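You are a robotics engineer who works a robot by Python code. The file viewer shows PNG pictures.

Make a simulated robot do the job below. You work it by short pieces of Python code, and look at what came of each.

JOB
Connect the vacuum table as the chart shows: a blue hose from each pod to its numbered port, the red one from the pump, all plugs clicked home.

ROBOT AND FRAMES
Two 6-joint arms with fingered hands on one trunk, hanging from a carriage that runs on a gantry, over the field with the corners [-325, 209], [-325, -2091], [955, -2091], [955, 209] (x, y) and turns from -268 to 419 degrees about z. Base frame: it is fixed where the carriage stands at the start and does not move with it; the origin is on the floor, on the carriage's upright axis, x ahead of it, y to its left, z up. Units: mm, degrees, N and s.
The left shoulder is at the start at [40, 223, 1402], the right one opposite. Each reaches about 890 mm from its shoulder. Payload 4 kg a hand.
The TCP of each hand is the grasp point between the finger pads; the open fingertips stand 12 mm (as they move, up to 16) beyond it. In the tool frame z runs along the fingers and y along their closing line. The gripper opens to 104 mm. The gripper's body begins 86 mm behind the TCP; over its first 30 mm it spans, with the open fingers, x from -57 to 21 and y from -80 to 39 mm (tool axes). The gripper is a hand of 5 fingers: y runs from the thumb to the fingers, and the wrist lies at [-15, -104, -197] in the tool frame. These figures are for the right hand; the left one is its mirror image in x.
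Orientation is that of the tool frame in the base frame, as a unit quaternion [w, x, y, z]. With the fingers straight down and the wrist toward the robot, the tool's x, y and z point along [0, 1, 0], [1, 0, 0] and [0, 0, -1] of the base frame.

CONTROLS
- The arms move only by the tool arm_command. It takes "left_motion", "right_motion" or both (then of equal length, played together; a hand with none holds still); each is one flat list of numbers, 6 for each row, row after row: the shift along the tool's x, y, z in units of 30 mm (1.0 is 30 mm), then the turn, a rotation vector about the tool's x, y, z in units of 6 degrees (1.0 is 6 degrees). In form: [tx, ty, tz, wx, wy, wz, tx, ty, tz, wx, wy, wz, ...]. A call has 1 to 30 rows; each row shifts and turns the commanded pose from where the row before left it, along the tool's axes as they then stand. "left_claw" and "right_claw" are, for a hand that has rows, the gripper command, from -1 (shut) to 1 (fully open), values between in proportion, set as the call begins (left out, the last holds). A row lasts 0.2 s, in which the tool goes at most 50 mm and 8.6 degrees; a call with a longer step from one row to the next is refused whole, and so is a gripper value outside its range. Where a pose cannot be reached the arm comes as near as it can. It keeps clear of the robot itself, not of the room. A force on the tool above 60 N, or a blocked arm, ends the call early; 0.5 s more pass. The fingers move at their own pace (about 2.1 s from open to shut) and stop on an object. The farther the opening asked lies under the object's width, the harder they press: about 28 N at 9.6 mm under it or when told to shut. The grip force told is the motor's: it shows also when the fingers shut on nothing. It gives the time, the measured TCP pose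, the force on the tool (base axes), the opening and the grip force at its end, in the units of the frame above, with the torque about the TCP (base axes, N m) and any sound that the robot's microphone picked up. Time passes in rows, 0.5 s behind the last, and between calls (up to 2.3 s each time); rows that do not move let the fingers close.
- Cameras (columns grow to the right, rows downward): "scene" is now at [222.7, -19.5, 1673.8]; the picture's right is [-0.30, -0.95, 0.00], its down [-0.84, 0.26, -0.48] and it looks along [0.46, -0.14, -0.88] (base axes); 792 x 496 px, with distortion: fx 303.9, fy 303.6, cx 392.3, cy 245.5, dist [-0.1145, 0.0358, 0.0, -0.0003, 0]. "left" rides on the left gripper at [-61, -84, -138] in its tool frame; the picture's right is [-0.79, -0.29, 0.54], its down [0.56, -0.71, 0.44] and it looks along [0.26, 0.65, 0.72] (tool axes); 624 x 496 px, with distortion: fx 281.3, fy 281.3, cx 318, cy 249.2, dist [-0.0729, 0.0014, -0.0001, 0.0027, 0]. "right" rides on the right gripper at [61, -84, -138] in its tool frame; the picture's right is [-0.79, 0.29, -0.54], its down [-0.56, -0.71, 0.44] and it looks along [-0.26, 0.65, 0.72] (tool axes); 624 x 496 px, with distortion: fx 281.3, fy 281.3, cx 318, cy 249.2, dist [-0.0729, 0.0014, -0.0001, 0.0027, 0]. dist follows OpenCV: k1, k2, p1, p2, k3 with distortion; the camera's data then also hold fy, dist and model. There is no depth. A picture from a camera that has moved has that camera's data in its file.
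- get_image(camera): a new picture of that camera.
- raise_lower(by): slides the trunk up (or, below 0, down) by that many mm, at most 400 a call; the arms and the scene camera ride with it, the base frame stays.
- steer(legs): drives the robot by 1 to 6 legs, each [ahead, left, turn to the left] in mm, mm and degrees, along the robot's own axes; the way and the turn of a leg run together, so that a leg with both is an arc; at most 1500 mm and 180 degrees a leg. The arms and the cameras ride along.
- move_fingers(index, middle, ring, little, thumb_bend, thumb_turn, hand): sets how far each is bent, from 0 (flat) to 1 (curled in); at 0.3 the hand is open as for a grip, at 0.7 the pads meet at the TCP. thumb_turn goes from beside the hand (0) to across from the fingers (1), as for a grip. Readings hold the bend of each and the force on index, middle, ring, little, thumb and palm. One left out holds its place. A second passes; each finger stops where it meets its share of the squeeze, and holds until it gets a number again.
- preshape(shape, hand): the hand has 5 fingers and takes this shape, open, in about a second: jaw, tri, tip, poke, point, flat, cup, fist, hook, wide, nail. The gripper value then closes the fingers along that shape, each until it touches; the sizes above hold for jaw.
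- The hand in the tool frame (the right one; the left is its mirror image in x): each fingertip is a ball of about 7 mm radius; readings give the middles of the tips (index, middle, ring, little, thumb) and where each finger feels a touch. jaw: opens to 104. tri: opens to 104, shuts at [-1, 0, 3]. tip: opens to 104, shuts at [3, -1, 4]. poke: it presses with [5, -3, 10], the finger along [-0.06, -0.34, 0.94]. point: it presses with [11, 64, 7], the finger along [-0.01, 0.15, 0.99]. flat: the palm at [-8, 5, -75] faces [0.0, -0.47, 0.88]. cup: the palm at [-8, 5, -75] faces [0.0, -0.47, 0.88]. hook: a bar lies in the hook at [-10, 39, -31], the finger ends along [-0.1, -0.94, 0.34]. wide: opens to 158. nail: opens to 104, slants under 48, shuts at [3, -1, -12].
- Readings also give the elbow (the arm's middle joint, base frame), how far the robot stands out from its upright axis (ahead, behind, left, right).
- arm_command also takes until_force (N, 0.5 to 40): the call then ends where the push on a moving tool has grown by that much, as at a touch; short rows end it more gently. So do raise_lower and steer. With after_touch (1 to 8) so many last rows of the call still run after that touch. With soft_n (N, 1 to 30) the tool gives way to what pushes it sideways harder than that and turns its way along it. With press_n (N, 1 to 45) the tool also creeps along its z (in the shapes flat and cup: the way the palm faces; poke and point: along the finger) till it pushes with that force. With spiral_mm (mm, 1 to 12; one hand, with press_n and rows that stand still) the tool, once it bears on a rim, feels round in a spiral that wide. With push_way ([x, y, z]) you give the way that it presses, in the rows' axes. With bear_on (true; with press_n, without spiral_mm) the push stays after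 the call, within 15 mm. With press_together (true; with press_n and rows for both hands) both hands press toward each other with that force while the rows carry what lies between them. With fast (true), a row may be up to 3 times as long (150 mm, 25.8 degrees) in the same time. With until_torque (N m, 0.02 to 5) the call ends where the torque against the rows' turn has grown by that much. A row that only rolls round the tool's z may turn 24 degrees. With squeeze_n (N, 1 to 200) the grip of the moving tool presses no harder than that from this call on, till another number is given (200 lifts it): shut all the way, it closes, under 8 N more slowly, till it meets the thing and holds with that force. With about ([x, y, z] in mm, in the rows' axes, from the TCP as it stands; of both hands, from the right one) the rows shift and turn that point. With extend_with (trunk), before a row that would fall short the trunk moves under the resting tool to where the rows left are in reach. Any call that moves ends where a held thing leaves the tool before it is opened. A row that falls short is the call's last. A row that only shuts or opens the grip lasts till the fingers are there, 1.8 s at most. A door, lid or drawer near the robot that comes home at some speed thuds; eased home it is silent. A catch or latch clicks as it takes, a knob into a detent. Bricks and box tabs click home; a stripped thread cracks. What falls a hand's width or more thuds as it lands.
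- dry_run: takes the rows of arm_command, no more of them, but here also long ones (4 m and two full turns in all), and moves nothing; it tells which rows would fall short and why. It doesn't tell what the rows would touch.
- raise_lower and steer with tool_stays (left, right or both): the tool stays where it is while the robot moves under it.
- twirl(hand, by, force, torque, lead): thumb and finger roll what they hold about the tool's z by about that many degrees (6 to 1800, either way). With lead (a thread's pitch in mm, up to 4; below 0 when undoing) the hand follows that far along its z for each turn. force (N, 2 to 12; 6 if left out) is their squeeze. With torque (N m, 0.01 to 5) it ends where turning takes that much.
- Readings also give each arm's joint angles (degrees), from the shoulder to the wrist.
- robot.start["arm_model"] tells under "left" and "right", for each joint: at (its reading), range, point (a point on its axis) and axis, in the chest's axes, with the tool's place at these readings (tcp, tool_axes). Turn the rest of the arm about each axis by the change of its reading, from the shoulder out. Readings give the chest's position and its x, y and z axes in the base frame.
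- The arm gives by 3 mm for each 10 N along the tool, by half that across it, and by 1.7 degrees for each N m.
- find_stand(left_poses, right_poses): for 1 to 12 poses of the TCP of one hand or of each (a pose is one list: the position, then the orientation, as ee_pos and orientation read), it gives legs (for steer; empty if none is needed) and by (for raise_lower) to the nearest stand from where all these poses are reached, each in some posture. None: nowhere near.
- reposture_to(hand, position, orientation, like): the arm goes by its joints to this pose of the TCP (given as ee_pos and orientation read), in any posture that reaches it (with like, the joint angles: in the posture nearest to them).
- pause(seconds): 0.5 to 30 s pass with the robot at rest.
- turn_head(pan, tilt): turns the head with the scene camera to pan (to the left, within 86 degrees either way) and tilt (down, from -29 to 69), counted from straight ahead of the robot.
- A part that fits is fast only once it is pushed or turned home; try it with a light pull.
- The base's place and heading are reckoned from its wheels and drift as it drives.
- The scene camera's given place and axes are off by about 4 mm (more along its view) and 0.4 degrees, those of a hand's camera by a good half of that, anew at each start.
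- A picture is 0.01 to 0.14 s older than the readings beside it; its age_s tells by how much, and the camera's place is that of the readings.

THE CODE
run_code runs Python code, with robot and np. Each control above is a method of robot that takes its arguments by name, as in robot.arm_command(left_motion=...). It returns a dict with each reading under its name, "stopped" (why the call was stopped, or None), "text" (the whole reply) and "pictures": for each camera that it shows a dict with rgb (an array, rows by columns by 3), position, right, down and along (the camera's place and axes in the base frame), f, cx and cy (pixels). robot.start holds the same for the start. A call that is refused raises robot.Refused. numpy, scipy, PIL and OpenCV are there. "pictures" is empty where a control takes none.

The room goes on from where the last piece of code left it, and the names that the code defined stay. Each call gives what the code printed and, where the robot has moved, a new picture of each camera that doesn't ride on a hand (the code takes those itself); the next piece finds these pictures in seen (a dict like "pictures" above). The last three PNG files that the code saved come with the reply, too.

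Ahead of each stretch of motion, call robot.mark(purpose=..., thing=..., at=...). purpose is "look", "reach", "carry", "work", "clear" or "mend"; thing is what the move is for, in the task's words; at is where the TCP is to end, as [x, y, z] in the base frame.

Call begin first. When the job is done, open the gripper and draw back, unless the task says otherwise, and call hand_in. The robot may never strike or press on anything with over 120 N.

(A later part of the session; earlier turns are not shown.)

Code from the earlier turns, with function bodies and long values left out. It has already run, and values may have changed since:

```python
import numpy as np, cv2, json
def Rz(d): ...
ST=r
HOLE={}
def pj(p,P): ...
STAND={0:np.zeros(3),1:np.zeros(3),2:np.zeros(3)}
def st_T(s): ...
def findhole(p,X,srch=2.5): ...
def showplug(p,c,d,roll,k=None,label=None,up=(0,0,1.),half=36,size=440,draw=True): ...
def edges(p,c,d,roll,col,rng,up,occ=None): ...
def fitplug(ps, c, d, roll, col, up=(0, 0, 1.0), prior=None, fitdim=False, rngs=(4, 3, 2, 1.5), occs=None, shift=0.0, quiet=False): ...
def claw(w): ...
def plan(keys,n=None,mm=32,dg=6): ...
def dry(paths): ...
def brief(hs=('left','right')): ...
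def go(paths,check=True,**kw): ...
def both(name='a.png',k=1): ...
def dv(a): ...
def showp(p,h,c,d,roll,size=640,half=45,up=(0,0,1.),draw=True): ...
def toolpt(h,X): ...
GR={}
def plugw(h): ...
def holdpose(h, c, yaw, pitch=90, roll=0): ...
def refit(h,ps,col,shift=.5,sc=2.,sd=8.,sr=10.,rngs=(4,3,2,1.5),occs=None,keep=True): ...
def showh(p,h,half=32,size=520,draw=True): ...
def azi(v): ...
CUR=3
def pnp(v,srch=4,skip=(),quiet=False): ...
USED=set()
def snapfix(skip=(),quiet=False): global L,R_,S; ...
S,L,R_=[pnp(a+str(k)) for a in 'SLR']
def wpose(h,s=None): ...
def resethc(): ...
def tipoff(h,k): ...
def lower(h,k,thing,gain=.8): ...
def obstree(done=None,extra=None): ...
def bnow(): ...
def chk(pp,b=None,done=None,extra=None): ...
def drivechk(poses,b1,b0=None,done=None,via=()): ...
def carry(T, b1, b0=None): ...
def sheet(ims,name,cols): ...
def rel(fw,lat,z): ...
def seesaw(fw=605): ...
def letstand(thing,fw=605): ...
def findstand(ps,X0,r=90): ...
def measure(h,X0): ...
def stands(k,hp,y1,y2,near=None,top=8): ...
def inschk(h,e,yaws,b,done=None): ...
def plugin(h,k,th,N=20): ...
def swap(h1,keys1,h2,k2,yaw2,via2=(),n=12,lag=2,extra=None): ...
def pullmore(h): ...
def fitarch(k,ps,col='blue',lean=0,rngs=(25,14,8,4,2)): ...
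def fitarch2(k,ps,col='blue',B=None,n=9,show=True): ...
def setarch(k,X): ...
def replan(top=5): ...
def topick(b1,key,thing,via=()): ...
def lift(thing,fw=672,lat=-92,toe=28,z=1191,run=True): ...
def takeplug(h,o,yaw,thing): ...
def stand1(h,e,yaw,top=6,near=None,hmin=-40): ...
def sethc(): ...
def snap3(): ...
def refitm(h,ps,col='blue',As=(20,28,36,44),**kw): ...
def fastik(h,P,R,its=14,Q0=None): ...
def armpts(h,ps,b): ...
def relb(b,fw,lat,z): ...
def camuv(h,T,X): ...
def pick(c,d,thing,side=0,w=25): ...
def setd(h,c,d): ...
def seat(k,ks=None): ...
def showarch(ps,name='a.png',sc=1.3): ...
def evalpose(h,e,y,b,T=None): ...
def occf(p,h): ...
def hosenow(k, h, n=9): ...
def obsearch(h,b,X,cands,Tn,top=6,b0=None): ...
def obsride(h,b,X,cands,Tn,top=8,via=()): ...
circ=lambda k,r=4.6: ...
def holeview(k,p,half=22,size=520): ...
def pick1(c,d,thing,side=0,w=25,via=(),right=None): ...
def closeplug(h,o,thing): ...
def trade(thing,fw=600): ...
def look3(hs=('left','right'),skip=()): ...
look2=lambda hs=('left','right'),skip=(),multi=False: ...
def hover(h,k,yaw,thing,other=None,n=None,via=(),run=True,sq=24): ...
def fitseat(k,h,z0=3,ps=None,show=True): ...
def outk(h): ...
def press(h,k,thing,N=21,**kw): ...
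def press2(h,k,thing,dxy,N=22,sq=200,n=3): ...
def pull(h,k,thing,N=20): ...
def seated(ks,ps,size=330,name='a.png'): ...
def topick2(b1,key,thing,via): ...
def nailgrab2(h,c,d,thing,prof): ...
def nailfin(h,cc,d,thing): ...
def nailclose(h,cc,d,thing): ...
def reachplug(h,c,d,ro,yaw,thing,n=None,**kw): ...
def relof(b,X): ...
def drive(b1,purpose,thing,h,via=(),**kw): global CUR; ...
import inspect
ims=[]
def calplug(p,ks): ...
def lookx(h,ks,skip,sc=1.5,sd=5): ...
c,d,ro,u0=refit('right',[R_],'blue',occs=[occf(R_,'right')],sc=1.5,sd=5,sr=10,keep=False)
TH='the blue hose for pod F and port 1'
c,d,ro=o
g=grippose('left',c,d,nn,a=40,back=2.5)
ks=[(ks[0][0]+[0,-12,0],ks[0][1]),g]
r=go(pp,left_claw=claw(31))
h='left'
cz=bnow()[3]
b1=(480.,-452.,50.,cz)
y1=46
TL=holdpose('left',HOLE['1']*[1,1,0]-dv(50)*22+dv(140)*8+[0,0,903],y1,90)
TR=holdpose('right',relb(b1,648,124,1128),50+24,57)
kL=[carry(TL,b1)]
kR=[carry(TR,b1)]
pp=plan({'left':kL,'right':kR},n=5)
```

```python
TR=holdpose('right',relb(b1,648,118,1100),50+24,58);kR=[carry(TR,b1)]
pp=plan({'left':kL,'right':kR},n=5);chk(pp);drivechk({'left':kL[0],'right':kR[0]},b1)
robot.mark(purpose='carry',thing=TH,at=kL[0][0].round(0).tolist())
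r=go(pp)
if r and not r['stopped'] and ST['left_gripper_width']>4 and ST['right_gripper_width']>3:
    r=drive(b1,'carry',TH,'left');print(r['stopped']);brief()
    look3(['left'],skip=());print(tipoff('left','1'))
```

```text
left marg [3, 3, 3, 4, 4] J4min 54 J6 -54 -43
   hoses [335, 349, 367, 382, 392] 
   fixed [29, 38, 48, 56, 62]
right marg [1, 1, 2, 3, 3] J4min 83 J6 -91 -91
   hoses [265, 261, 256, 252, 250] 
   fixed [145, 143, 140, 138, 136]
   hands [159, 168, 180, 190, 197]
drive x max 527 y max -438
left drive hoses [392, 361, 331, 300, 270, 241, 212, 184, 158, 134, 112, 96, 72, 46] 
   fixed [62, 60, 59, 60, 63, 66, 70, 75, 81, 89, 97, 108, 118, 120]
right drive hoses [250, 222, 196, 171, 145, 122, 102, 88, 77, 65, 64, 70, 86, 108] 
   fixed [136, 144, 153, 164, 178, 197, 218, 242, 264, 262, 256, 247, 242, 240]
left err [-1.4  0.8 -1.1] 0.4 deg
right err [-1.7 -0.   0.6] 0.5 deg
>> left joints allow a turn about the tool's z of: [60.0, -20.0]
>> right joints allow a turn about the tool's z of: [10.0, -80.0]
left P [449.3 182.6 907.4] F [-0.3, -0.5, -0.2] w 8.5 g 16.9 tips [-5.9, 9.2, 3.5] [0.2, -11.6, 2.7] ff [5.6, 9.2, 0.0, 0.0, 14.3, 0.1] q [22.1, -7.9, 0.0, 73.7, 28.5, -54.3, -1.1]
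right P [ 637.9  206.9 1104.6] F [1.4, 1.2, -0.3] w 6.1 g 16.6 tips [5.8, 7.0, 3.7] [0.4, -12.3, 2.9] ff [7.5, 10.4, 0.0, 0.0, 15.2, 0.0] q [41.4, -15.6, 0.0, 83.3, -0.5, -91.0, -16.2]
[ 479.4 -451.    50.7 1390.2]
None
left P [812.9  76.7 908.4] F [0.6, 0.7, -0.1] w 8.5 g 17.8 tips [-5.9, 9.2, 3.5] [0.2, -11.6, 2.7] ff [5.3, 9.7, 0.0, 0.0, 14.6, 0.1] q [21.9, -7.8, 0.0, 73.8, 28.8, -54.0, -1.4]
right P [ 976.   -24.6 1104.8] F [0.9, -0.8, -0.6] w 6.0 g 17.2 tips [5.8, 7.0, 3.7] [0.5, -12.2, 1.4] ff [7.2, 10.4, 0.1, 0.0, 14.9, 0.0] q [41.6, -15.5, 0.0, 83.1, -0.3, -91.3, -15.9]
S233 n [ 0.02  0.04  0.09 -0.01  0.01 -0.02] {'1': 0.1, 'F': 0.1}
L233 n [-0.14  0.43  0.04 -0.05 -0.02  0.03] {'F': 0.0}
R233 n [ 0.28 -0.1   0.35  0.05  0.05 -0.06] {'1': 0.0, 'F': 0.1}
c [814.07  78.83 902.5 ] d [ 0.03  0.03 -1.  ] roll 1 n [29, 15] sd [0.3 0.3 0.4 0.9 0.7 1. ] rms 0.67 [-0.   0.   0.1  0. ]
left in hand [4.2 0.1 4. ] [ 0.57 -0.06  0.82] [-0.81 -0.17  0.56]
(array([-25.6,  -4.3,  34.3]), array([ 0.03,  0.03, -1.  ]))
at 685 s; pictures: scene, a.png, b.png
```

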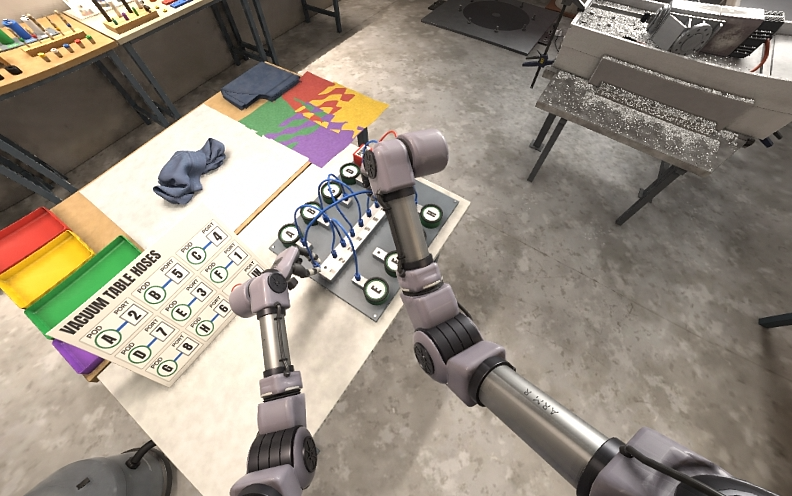

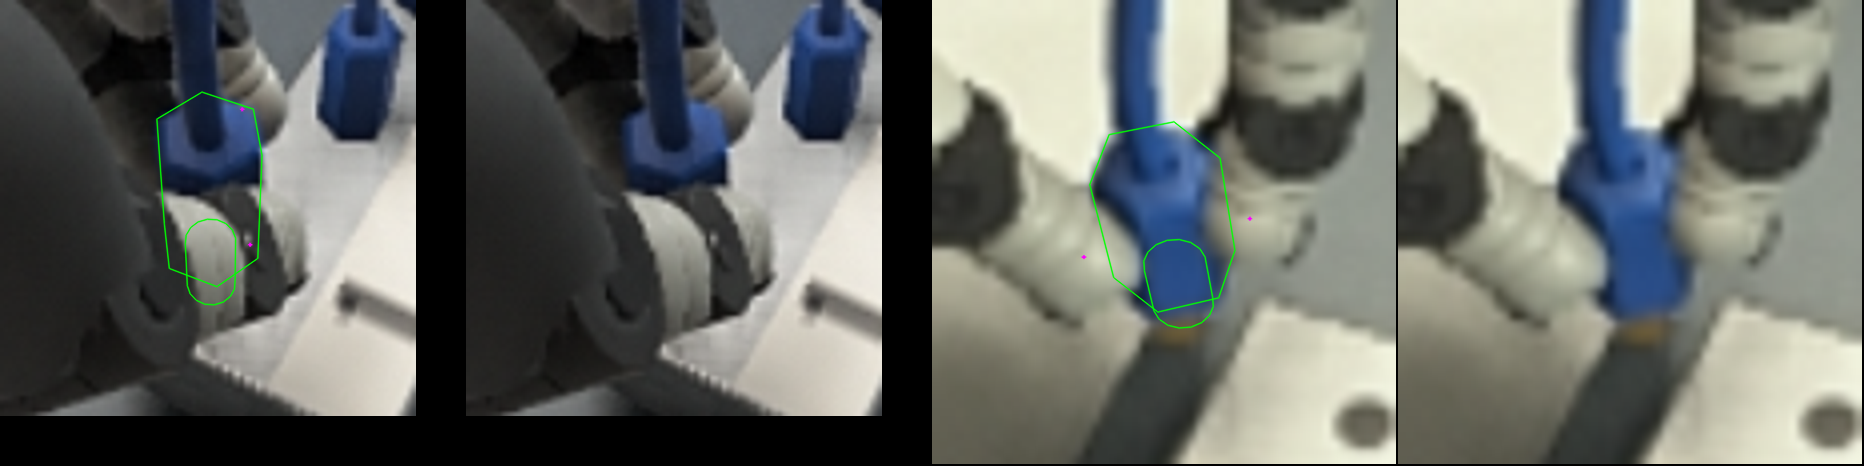

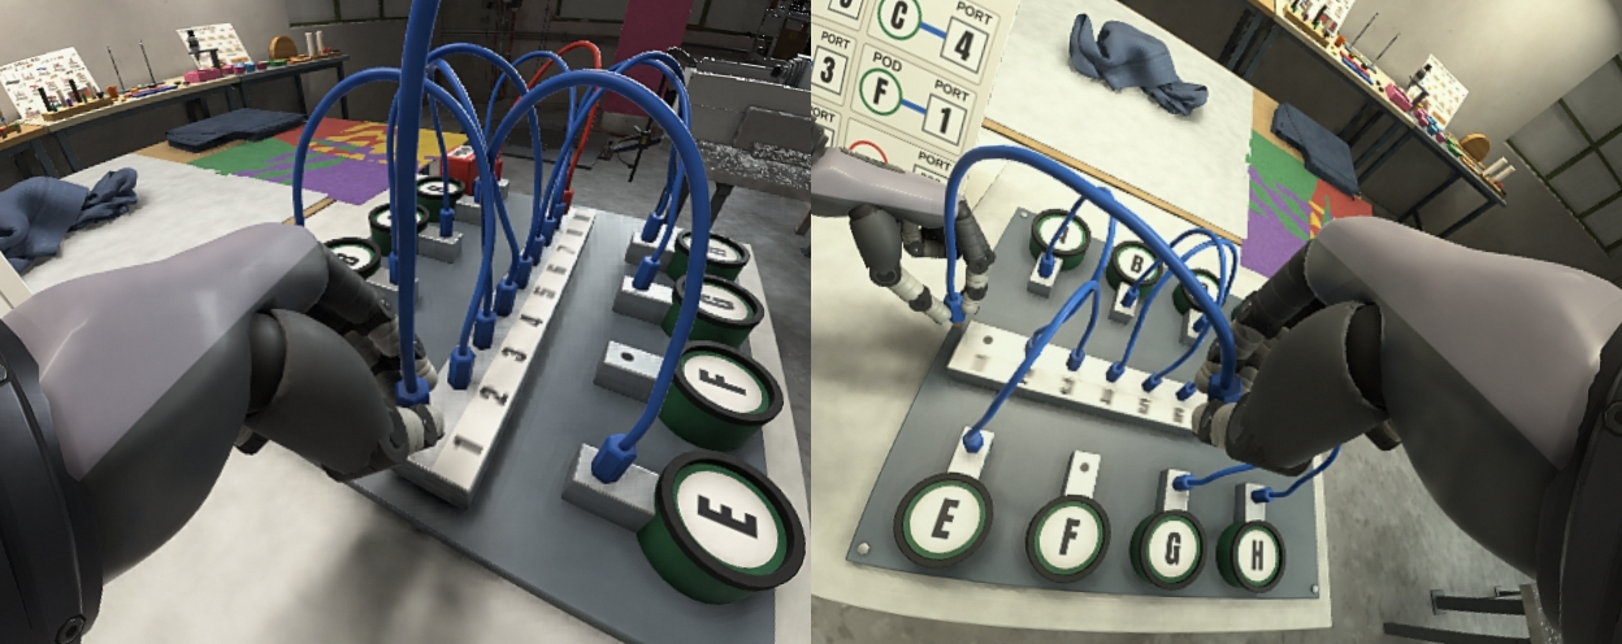

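```python
th='the blue plug in port 1'
r=hover('left','1',y1,TH,sq=26);print(ST['left_touch'])
```

```text
left marg [4, 5, 5, 6, 6] J4min 60 J6 -53 -49
   hoses [48, 41, 33, 26, 22] 
   fixed [115, 109, 102, 96, 92]
left err [ 0.3 -1.2 -0.3] 0.3 deg
>> left joints allow a turn about the tool's z of: [40.0, -40.0]
left P [841.1  81.7 885.5] F [-0.9, 1.0, 0.1] w 6.9 g 25.9 tips [-6.7, 8.3, 3.3] [0.2, -11.6, 2.7] ff [9.1, 14.7, 0.0, 0.0, 23.1, 0.0] q [28.3, -8.5, 0.0, 60.4, 30.2, -49.4, -3.9]
S234 n [-0.01 -0.03 -0.    0.01 -0.    0.  ] {'F': 0.0}
L234 n [-0.43 -0.46  0.31  0.05 -0.06 -0.03] {'F': 0.0}
R234 n [ 0.44 -0.2   0.25  0.05  0.08 -0.01] {'F': 0.0}
c [840.19  84.18 880.01] d [ 0.02  0.01 -1.  ] roll -1 n [26, 12] sd [0.3 0.3 0.5 1.  0.7 1.1] rms 0.57 [-0.   0.   0.1  0. ]
left in hand [5.  0.5 4. ] [ 0.57 -0.04  0.82] [-0.81 -0.15  0.56]
tip (array([ 0.4,  0.6, 11.8]), array([ 0.02,  0.01, -1.  ]))
[[-3.7, 4.9, 0.8], [8.5, 6.1, 4.5], None, None, [1.6, -6.9, 1.9]]
at 686 s; pictures: scene, a.png, b.png
```

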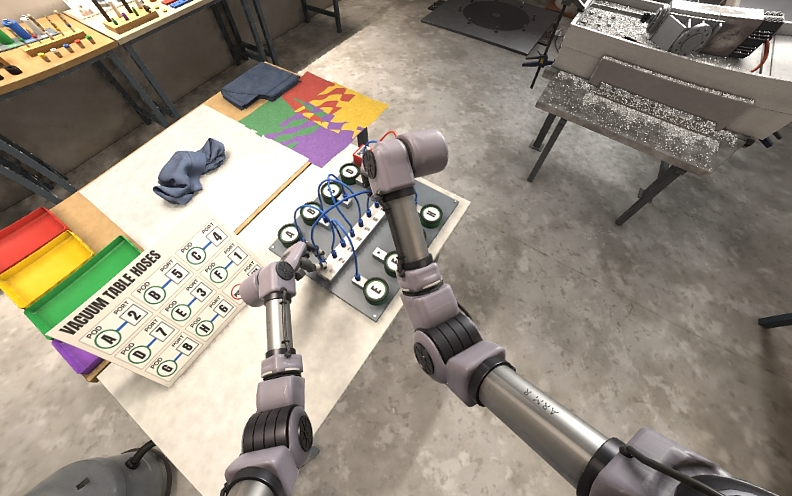

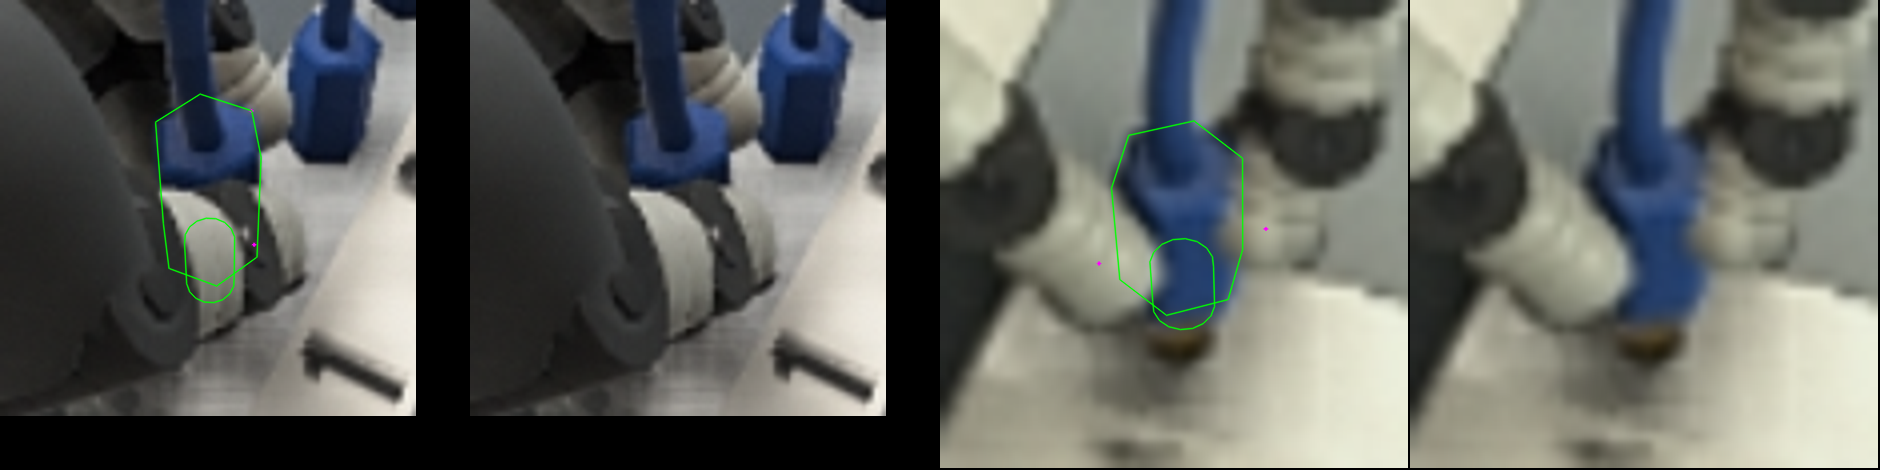

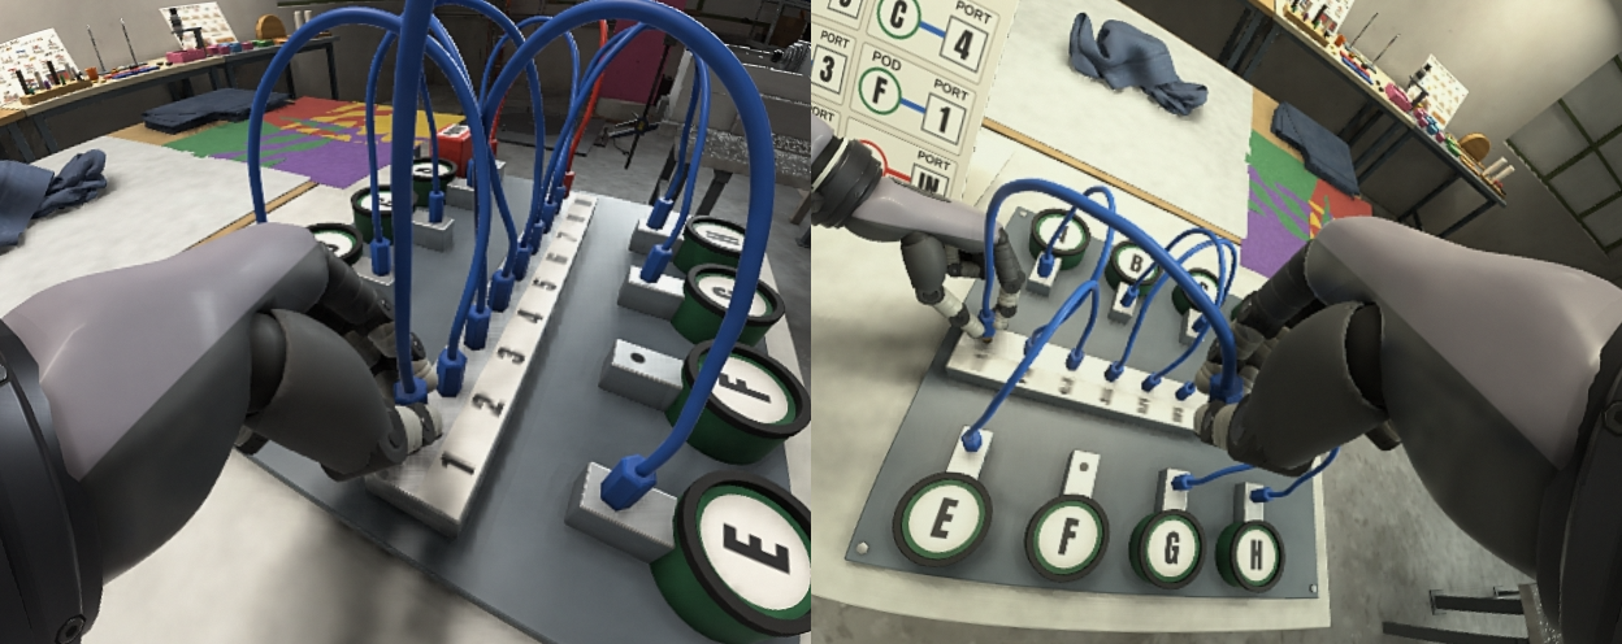

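```python
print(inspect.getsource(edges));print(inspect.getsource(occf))
c0,d0,u0=plugw('left');ims=[]
for dc,dd in(((0,0,0),(0,0,0)),((.7,-.8,-.5),(.04,-.05,0)),((1,-1.2,-1),(.07,-.08,0))):
    pr=lambda cc,d_,rr:np.r_[(cc-c0)/3,(d_-d0)/np.radians(8),rr/15]
    c,d,ro=fitplug([L,R_],c0+dc,d0+dd,0,'blue',up=u0,prior=pr,rngs=(3,2,1.5),shift=.5,occs=[occf(L,'left'),None]);print('tip',(c+d*27.8-HOLE['1']).round(1))
    ims+=[showplug(p,c,d,ro,up=u0,size=450,half=26) for p in(L,R_)]
sheet(ims,'a.png',4)
```

```text
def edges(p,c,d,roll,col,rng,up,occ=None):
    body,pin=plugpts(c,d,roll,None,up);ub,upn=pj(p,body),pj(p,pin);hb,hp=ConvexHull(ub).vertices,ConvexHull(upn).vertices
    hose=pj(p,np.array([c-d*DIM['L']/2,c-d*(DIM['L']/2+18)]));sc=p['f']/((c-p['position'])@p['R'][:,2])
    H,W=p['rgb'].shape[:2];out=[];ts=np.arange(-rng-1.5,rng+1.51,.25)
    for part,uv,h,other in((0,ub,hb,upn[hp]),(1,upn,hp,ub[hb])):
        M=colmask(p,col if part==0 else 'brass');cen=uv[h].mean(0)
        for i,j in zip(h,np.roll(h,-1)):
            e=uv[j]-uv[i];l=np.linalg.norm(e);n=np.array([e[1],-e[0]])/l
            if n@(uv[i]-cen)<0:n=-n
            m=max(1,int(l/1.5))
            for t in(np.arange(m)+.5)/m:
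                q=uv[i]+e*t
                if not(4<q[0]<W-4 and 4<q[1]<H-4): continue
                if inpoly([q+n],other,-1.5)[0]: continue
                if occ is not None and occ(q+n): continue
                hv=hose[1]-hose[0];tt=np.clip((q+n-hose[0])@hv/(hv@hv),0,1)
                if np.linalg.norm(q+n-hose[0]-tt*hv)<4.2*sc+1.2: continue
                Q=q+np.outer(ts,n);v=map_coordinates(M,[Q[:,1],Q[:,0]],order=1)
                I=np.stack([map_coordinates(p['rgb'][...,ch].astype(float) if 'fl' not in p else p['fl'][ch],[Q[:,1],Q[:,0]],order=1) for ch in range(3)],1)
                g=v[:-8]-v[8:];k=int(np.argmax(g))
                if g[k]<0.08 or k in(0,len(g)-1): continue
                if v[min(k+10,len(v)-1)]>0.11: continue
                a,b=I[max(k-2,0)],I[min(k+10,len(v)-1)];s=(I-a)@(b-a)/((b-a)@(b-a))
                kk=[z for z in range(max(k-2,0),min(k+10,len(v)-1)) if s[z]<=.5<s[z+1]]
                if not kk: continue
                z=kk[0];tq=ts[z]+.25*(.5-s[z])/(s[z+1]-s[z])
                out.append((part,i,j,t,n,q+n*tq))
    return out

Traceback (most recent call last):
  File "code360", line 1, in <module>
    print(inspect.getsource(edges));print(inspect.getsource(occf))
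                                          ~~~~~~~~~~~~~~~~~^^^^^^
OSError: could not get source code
at 686 s; pictures: none, as the robot has not moved
```

```python
c0,d0,u0=plugw('left');ims=[];FITS=[]
for dc,dd in(((0,0,0),(0,0,0)),((.7,-.8,-.5),(.04,-.05,0)),((1,-1.2,-1),(.07,-.08,0))):
    pr=lambda cc,d_,rr:np.r_[(cc-c0)/3,(d_-d0)/np.radians(8),rr/15]
    c,d,ro=fitplug([L,R_],c0+dc,d0+dd,0,'blue',up=u0,prior=pr,rngs=(3,2,1.5),shift=.5,occs=[occf(L,'left'),None]);print('tip',(c+d*27.8-HOLE['1']).round(1));FITS.append((c,d,ro))
    ims+=[showplug(p,c,d,ro,up=u0,size=450,half=26) for p in(L,R_)]
sheet(ims,'a.png',4)
print(pj(R_,HOLE['1']),findhole(R_,HOLE['1'],4))
```

```text
c [840.14  84.12 880.08] d [ 0.02  0.01 -1.  ] roll -0 n [26, 12] sd [0.5 0.4 0.7 1.  0.7 1.1] rms 0.58 [-0.   0.   0.1  0.1]
tip [ 0.3  0.6 11.9]
c [840.42  82.35 880.27] d [ 0.04 -0.14 -0.99] roll 4 n [28, 18] sd [0.5 0.4 0.7 0.9 0.7 1.3] rms 0.80 [-0.1 -0.  -0.   0.2]
tip [ 1.1 -5.6 12.4]
c [840.42  82.34 880.31] d [ 0.04 -0.14 -0.99] roll 3 n [27, 20] sd [0.5 0.4 0.7 0.8 0.7 1.3] rms 0.79 [-0.1 -0.  -0.1  0.2]
tip [ 1.2 -5.5 12.4]
[[135.01 261.26]] [134.14 260.92]
at 686 s; pictures: a.png
```

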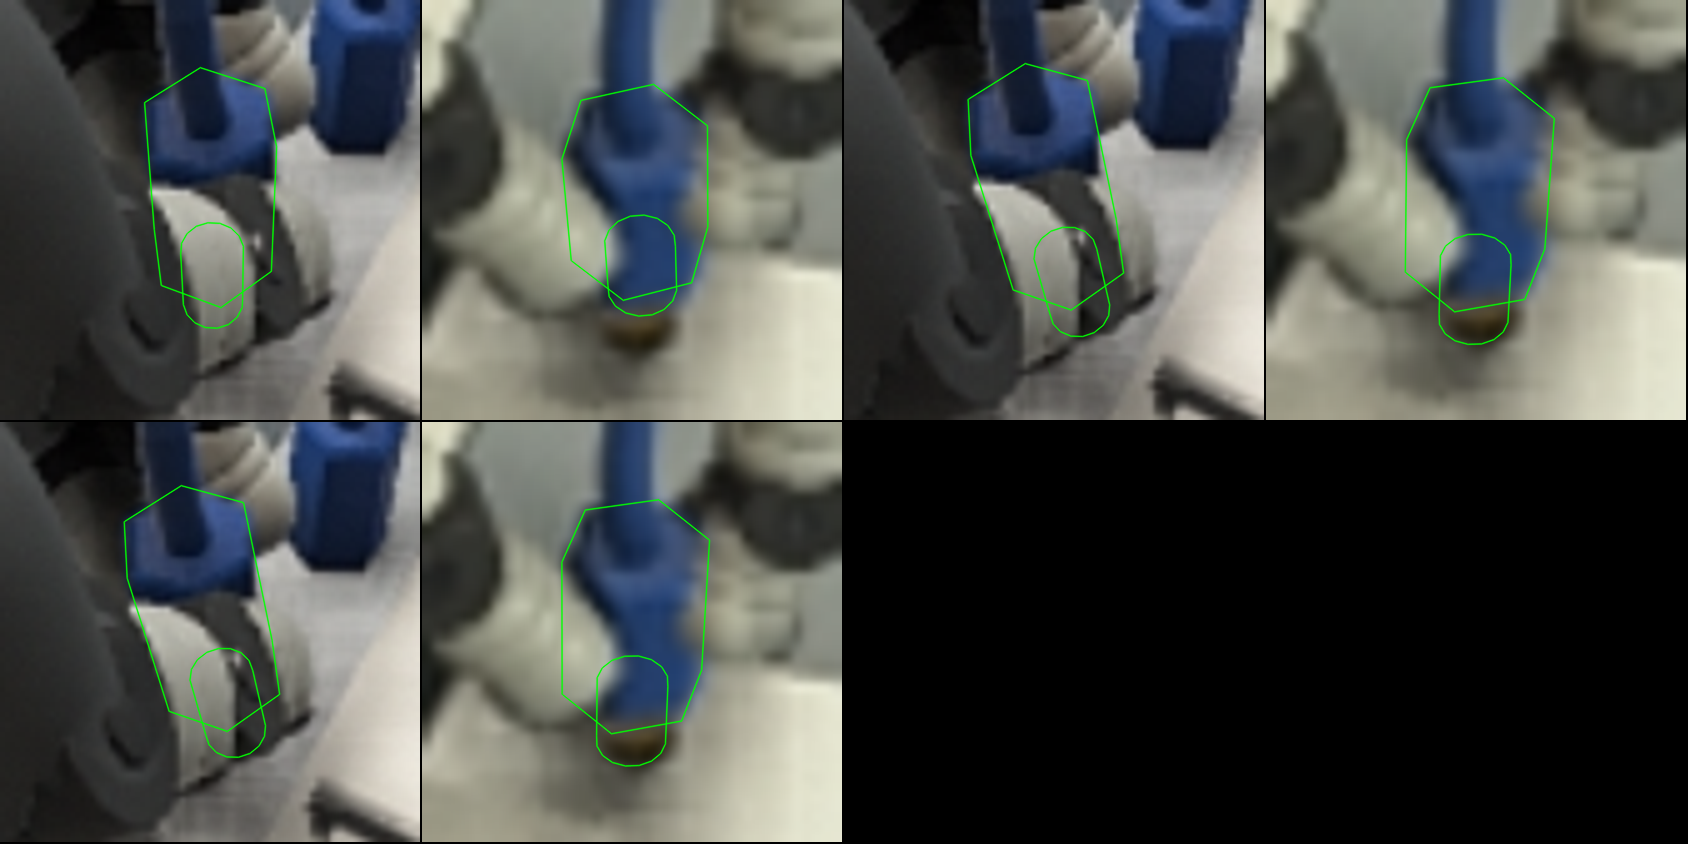

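```python
Lp,Rp=pnp('L233'),pnp('R233');A_=Lp['R']@L['R'].T
tr=lambda X:A_@(X-L['position'])+Lp['position'];ims=[]
for c_,d_,r_ in (FITS[0],((FITS[0][0]+FITS[1][0])/2,(FITS[0][1]+FITS[1][1])/2,2),FITS[1]):
    cc,dd=tr(c_),A_@d_;uu=A_@u0
    c,d,ro=fitplug([Lp,Rp],cc,dd,r_,'blue',up=uu,prior=lambda a,b,r:np.r_[(a-cc)/3,(b-dd)/np.radians(8),r/15],rngs=(2,1.5,1.5),shift=.5,occs=[occf(L,'left'),None])
    cb,db=A_.T@(c-Lp['position'])+L['position'],A_.T@d;print('   now: c',cb,'tip',(cb+db*27.8-HOLE['1']).round(1))
    ims+=[showplug(p,c,d,ro,up=uu,size=450,half=26) for p in(Lp,Rp)]
ims+=[showplug(p,c,d,ro,up=uu,size=450,half=26,draw=False) for p in(Lp,Rp)]
sheet(ims,'a.png',4)
```

```text
L233 n [-0.14  0.43  0.04 -0.05 -0.02  0.03] {'F': 0.0}
R233 n [ 0.28 -0.1   0.35  0.05  0.05 -0.06] {'1': 0.0, 'F': 0.1}
c [814.02  78.69 902.54] d [ 0.03  0.03 -1.  ] roll 1 n [30, 14] sd [0.4 0.4 0.6 0.9 0.7 1. ] rms 0.68 [-0.2 -0.1  0.1  0.4]
   now: c [840.38  83.3  880.52] tip [ 0.1 -0.6 12.3]
c [814.02  77.83 902.89] d [ 0.03 -0.04 -1.  ] roll 4 n [29, 21] sd [0.4 0.4 0.6 0.7 0.7 1.1] rms 0.72 [-0.1  0.1  0.3  0.3]
   now: c [840.37  82.45 880.9 ] tip [ 0.3 -3.3 12.8]
c [814.31  77.83 902.56] d [ 0.03 -0.06 -1.  ] roll 7 n [30, 20] sd [0.4 0.4 0.6 0.6 0.5 1.1] rms 0.69 [ 0.   0.1  0.1 -0.1]
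   now: c [840.65  82.43 880.56] tip [ 0.6 -3.8 12.5]
at 686 s; pictures: a.png
```

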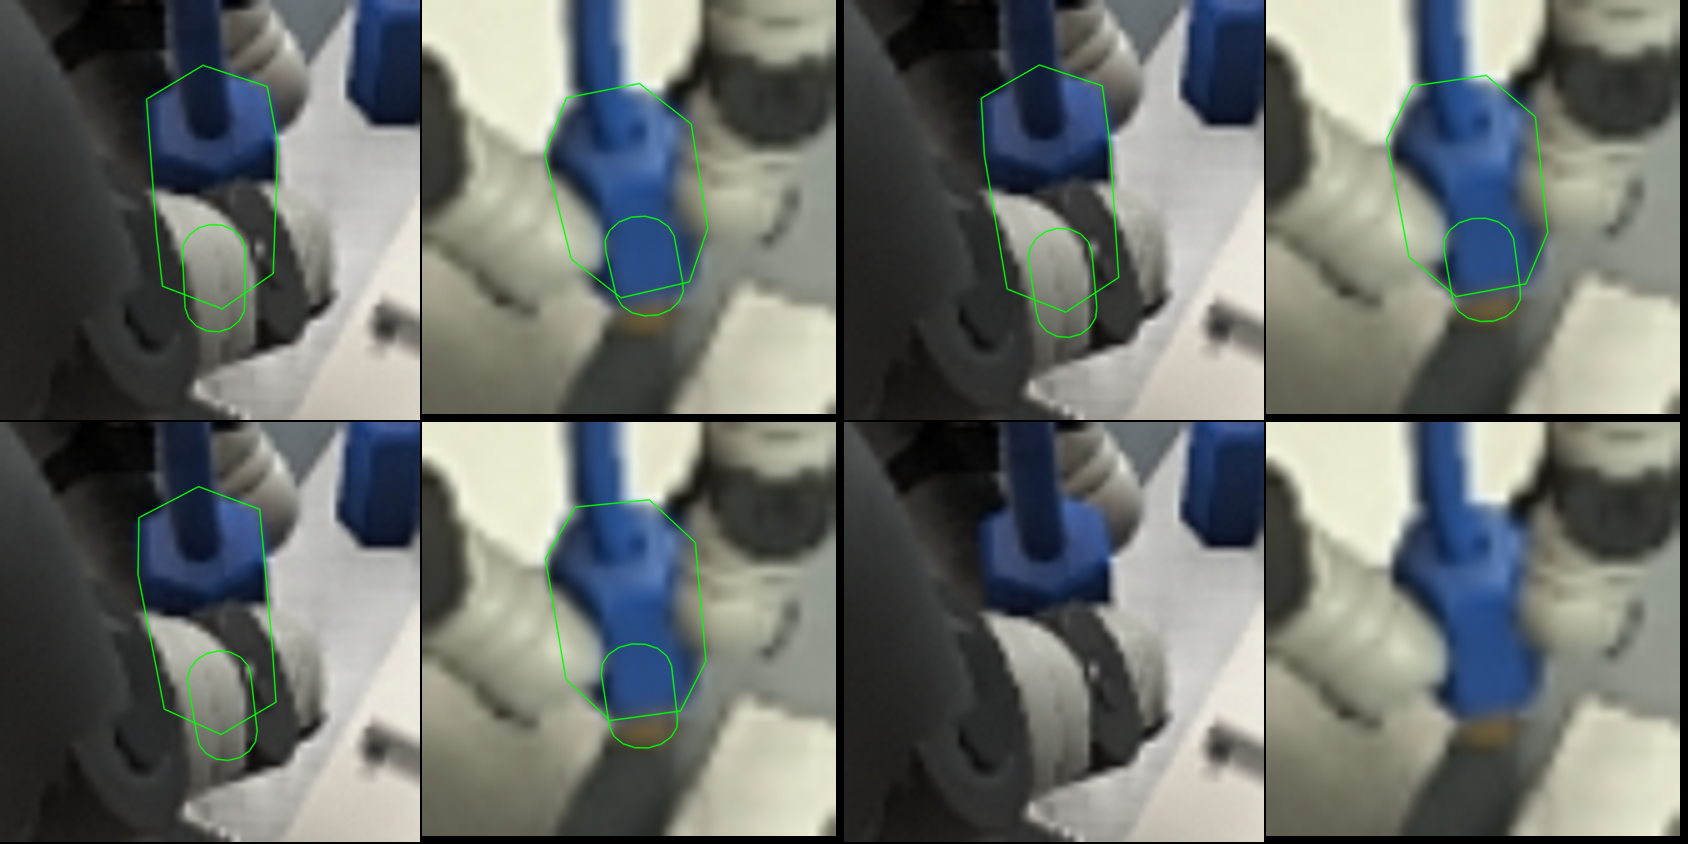

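```python
P,R=wpose('left');cN=np.array([840.5,82.7,880.]);dN=np.array([.025,-.065,-1.]);dN/=np.linalg.norm(dN)
GR['left']['c']=R.T@(cN-P);GR['left']['d']=R.T@dN;print(GR['left'],tipoff('left','1'))
z=lower('left','1',th)
resethc();snapfix(skip=('1',),quiet=True);sethc()
c,d,ro,u_=fitseat('1','left',z0=7)
```

```text
{'c': array([ 3.97, -0.37,  4.66]), 'd': array([ 0.52, -0.1 ,  0.85]), 'u': array([-0.81, -0.15,  0.56])} (array([ 0.8, -3. , 11.9]), array([ 0.03, -0.07, -1.  ]))
STOPPED: stopped in row 7 (left hand): the force on the tool changed by as much as was asked; the commanded pose now lies on the row's line, as far along as the tool got
left err [0.2 1.5 8.8] 0.1 deg
>> left joints allow a turn about the tool's z of: [30.0, -30.0]
>> stopped in row 7 (left hand): the force on the tool changed by as much as was asked; the commanded pose now lies on the row's line, as far along as the tool got
left P [840.9  85.  868.1] F [0.9, 0.3, 0.3] w 6.1 g 26.0 tips [-6.7, 8.3, 3.3] [0.2, -11.6, 2.7] ff [9.2, 15.5, 0.0, 0.0, 22.9, 0.0] q [28.8, -9.0, 0.0, 56.5, 28.8, -45.2, -6.7]
tip (array([ 0.2,  1.4, -6.2]), array([ 0.01, -0.01, -1.  ]))
c [840.02  84.56 862.84] d [ 0.03 -0.02 -1.  ] roll 4 n [27, 7] sd [0.3 0.3 0.6 1.  0.8 1.3] rms 0.71 [ 0.   0.1  0.3 -0.1]
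centre off [-0.4  0.6  8.2] top off [-0.8  0.9  8.2] tilt 2.0
at 688 s; pictures: scene, a.png
```

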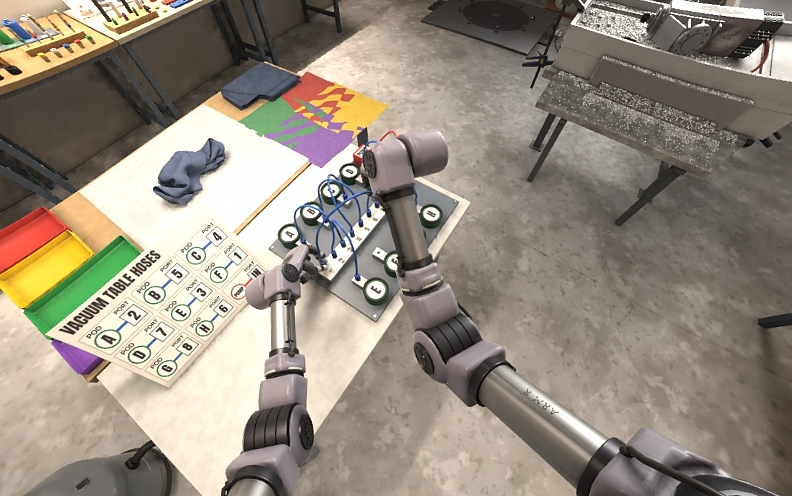

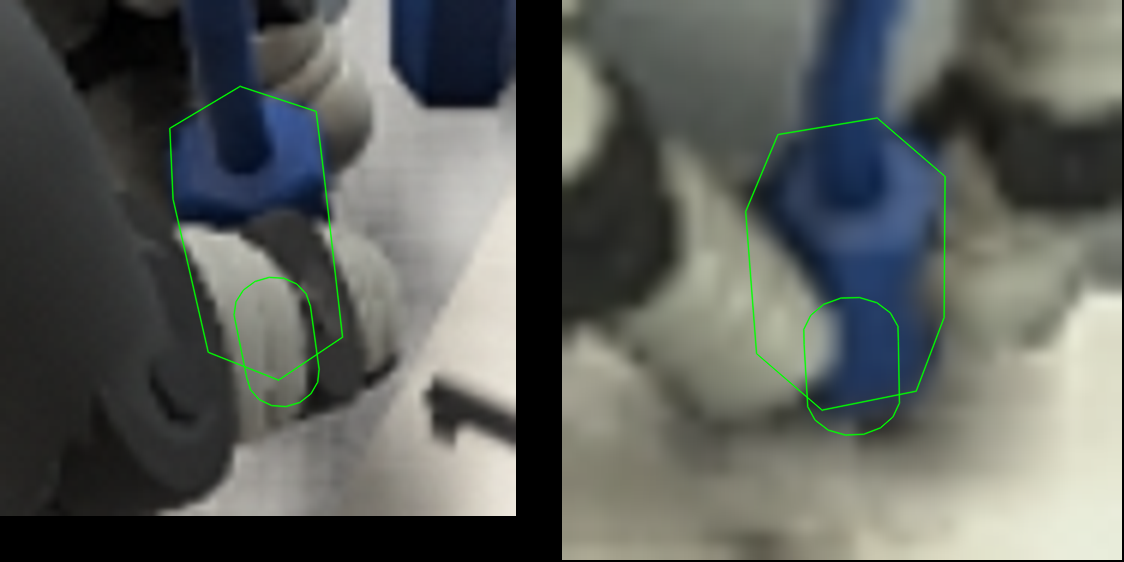

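```python
A,_=st_T(STAND[CUR]);F=A@np.array(ST['left_contact_force'])
dxy=-(c-HOLE['1'])[:2]*0.6+0.2*F[:2]-outk('left')*(22-F[2]);print(F,dxy,outk('left'))
ok=press2('left','1',th,dxy,22);print(ok)
if ok: print('pull',pull('left','1',th));USED.add('1')
resethc();snapfix(skip=('1',),quiet=True);sethc()
c,d,ro,u_=fitseat('1','left',z0=0 if ok else 5);both('b.png',1.2)
```

```text
[0.9 0.3 0.3] [-5.05 -4.2 ] [0.25 0.18]
heard snap
left P [842.4  83.6 860.2] F [2.2, -2.3, 20.7] w 6.5 g 27.6 tips [-5.8, 8.4, 3.3] [-2.7, -10.9, 1.9] ff [13.6, 16.9, 0.0, 0.0, 27.9, 0.0] q [28.4, -8.6, 0.0, 55.4, 30.9, -43.2, -8.7]
tip (array([  2.1,   0.2, -14.1]), array([ 0.02, -0.01, -1.  ])) [[-3.7, 6.6, 2.4], [7.7, 6.9, 6.4], None, None, [-0.1, -7.2, 1.6]]
>> heard: snap
True
left err [ -7.1  -4.2 -12.5] 1.0 deg
>> left joints allow a turn about the tool's z of: [30.0, -30.0]
left P [841.9  82.9 861.1] F [1.4, 0.6, -1.8] w 6.0 g 28.3 tips [-5.8, 8.4, 3.3] [-1.6, -11.4, 1.4] ff [11.1, 16.6, 0.0, 0.0, 24.4, 0.0] q [28.9, -8.9, 0.0, 55.2, 29.4, -44.0, -7.4]
left err [-0.  -0.4 -1. ] 0.0 deg
>> left joints allow a turn about the tool's z of: [30.0, -30.0]
left P [841.9  82.5 861.4] F [0.6, 3.2, -5.4] w 5.9 g 27.5 tips [-5.8, 8.4, 3.3] [-0.3, -11.5, 2.1] ff [10.7, 17.6, 0.1, 0.0, 23.9, 0.0] q [28.8, -9.0, 0.0, 55.4, 29.2, -44.1, -7.3]
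tip (array([  1.1,  -1.1, -12.9]), array([ 0.  , -0.01, -1.  ]))
pull -5.4
c [839.79  84.39 856.93] d [ 0.04 -0.01 -1.  ] roll 3 n [26, 4] sd [0.3 0.3 0.6 1.1 0.9 1.2] rms 0.57 [-0.   0.1  0.3 -0. ]
centre off [-0.6  0.4  2.3] top off [-1.1  0.6  2.3] tilt 2.1
at 692 s; pictures: scene, a.png, b.png
```

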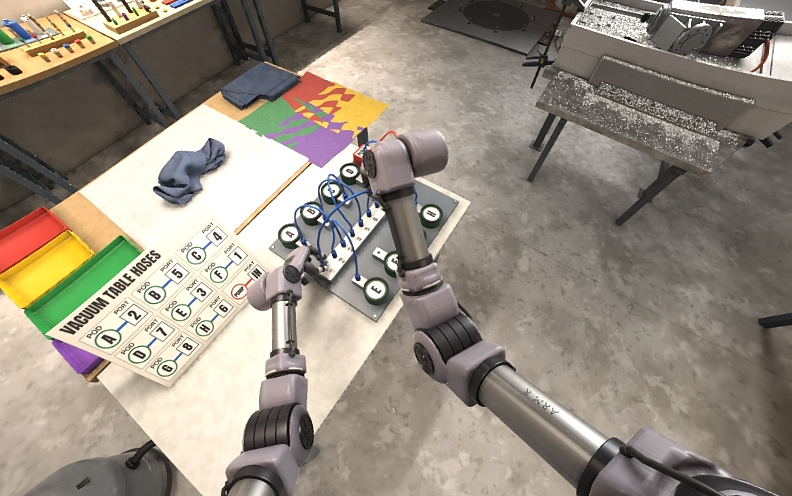

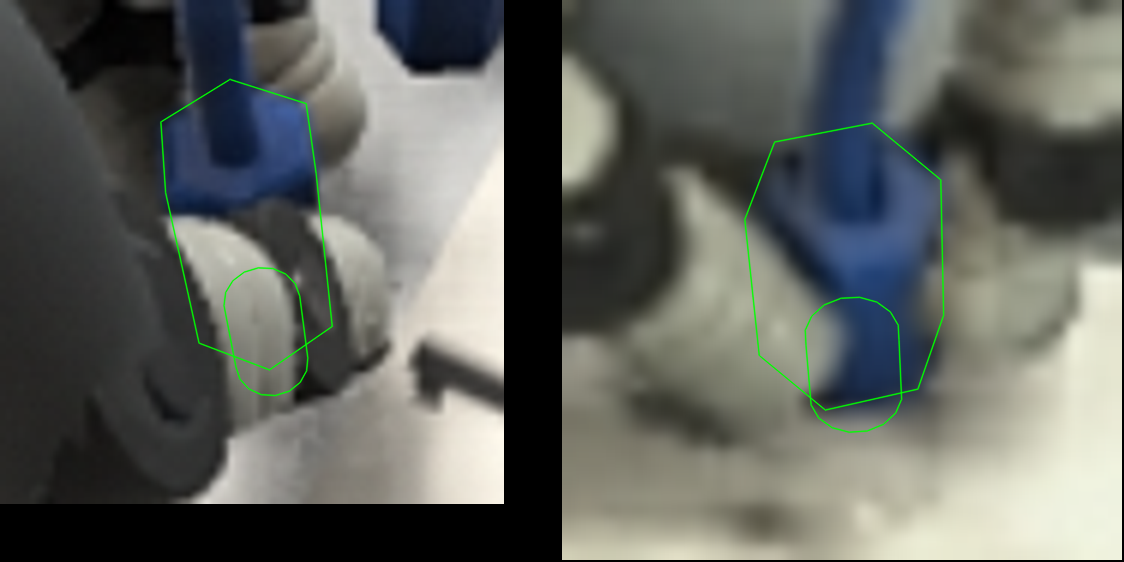

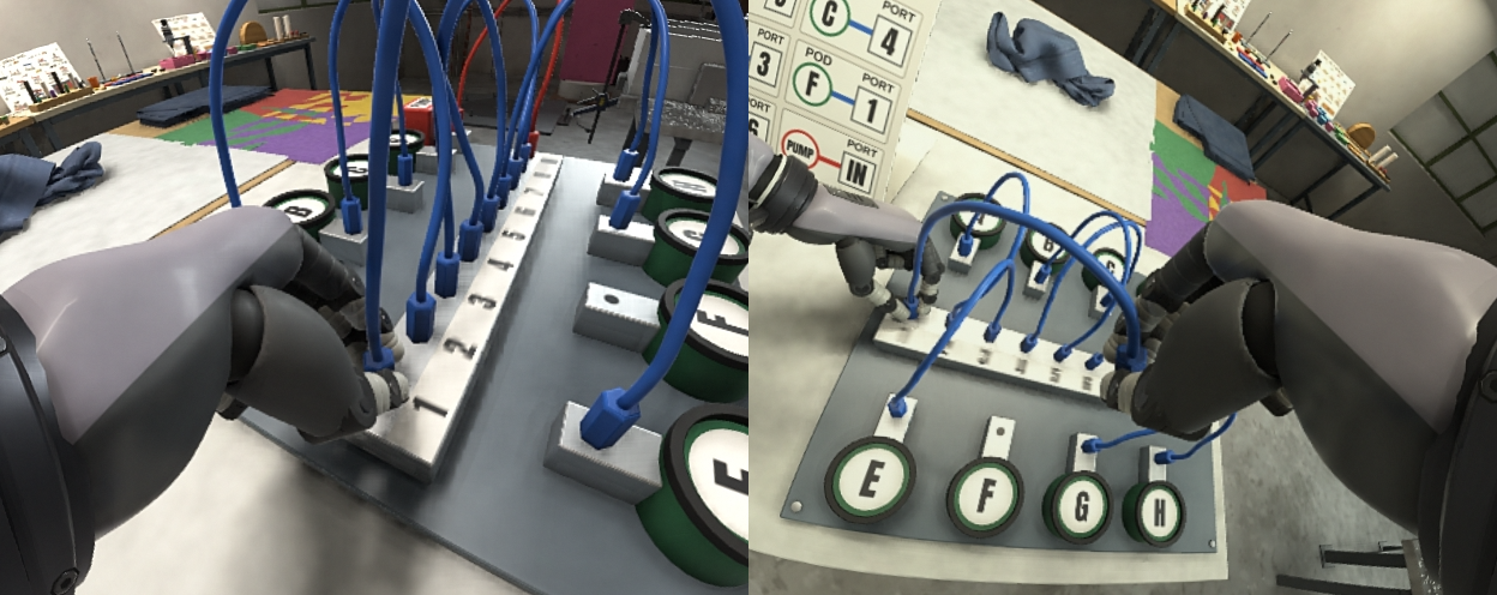

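```python
P,R=wpose('left');o_=dv(azi(R[:,1])+90);bk=dv(azi(R[:,1])+180)
kL=[(P+o_*8+[0,0,7],R),(P+o_*28+[0,0,20],R),(P+o_*40+bk*28+[0,0,30],Rz(-3)@R)]
print(camuv('left',kL[-1],HOLE['F']+[0,0,25]))
yF=42
kR=[holdpose('right',(986,-26,1030),60,70),holdpose('right',(978,-22,960),47,84),holdpose('right',(970,-20,908),yF,90)]
a=plan({'left':kL},n=8)['left'];b=plan({'right':kR},n=11)['right']
pp={'left':[wpose('left')]*2+a+[a[-1]]*3,'right':[wpose('right')]*2+b};chk(pp,extra=hosenow('1','right'));chk(pp);print(dry(pp))
```

```text
(507, 217, 'dist', 318)
left marg [6, 6, 6, 6, 7, 8, 8, 9, 8, 8, 8, 8, 8] J4min 55 J6 -55 -44
   hoses [2, 2, 0, 0, 5, 11, 14, 18, 21, 25, 25, 25, 25] 
   fixed [85, 85, 85, 85, 83, 83, 89, 96, 102, 108, 108, 108, 108]
right marg [3, 3, 4, 4, 4, 5, 5, 5, 5, 5, 5, 5, 4] J4min 70 J6 -91 -53
   hoses [1, 1, 4, 8, 12, 13, 9, 17, 32, 51, 58, 55, 52] 
   fixed [241, 241, 232, 219, 202, 182, 161, 139, 118, 98, 79, 64, 54]
   hands [185, 185, 189, 195, 203, 211, 213, 206, 198, 191, 184, 179, 176]
left marg [6, 6, 6, 6, 7, 8, 8, 9, 8, 8, 8, 8, 8] J4min 55 J6 -55 -44
   hoses [15, 15, 17, 23, 32, 41, 50, 57, 64, 68, 68, 68, 68] 
   fixed [85, 85, 85, 85, 83, 83, 89, 96, 102, 108, 108, 108, 108]
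right marg [3, 3, 4, 4, 4, 5, 5, 5, 5, 5, 5, 5, 4] J4min 70 J6 -91 -53
   hoses [103, 103, 98, 92, 86, 81, 79, 78, 73, 66, 60, 55, 52] 
   fixed [241, 241, 232, 219, 202, 182, 161, 139, 118, 98, 79, 64, 54]
   hands [185, 185, 189, 195, 203, 211, 213, 206, 198, 191, 184, 179, 176]
(True, ['every row is in reach'])
at 692 s; pictures: scene
```

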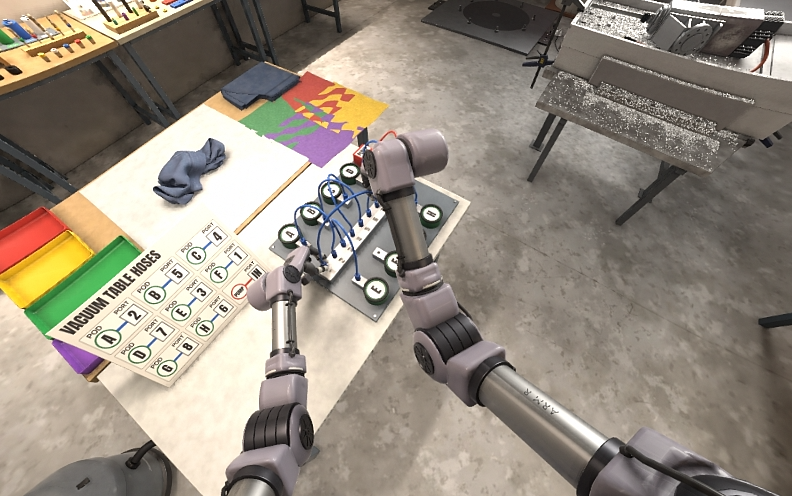

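```python
robot.mark(purpose='carry',thing=TH,at=kR[-1][0].round(0).tolist())
r=go(pp,left_claw=claw(23))
th='the blue plug in pod F'
if r: look3(['right']);print(tipoff('right','F'),ST['right_touch'])
```

```text
left err [-0.5  0.2  1.2] 0.2 deg
right err [-0.1 -0.  -0.3] 0.3 deg
>> left joints allow a turn about the tool's z of: [50.0, -110.0]
>> right joints allow a turn about the tool's z of: [90.0, -60.0]
left P [791.6  91.1 892.7] F [0.1, 0.0, 1.1] w 22.2 g 0.1 tips [-7.4, 19.1, 3.7] [-0.1, -20.0, 3.0] ff [0.0, 0.0, 0.0, 0.0, 0.0, 0.0] q [23.1, -4.6, 0.0, 71.1, 32.3, -55.9, -6.8]
right P [967.4 -18.2 914.3] F [0.5, -0.6, -1.2] w 5.7 g 16.8 tips [5.8, 7.0, 3.7] [-0.6, -12.2, 2.5] ff [6.9, 10.3, 0.0, 0.1, 14.7, 0.0] q [24.9, -8.7, 0.0, 70.7, 15.7, -53.3, 16.7]
S237 n [-0.01  0.   -0.   -0.   -0.01  0.  ] {'F': 0.0}
L237 n [-0.14 -0.46  0.07  0.05 -0.02 -0.04] {'F': 0.0}
R237 no holes
c [971.36 -19.86 908.14] d [-0.06 -0.02 -1.  ] roll 5 n [24, 48] sd [0.3 0.2 0.3 0.5 0.9 0.9] rms 0.85 [-0.  -0.2  0.2  0.3]
right in hand [-7.1  1.   3.2] [-0.54 -0.04  0.84] [-0.84  0.07 -0.54]
(array([-0.5, -0.5, 40. ]), array([-0.06, -0.02, -1.  ])) [[4.8, 4.0, 1.9], [-9.4, 6.9, 3.9], None, None, [-1.8, -6.5, 2.0]]
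at 696 s; pictures: scene, a.png, b.png
```

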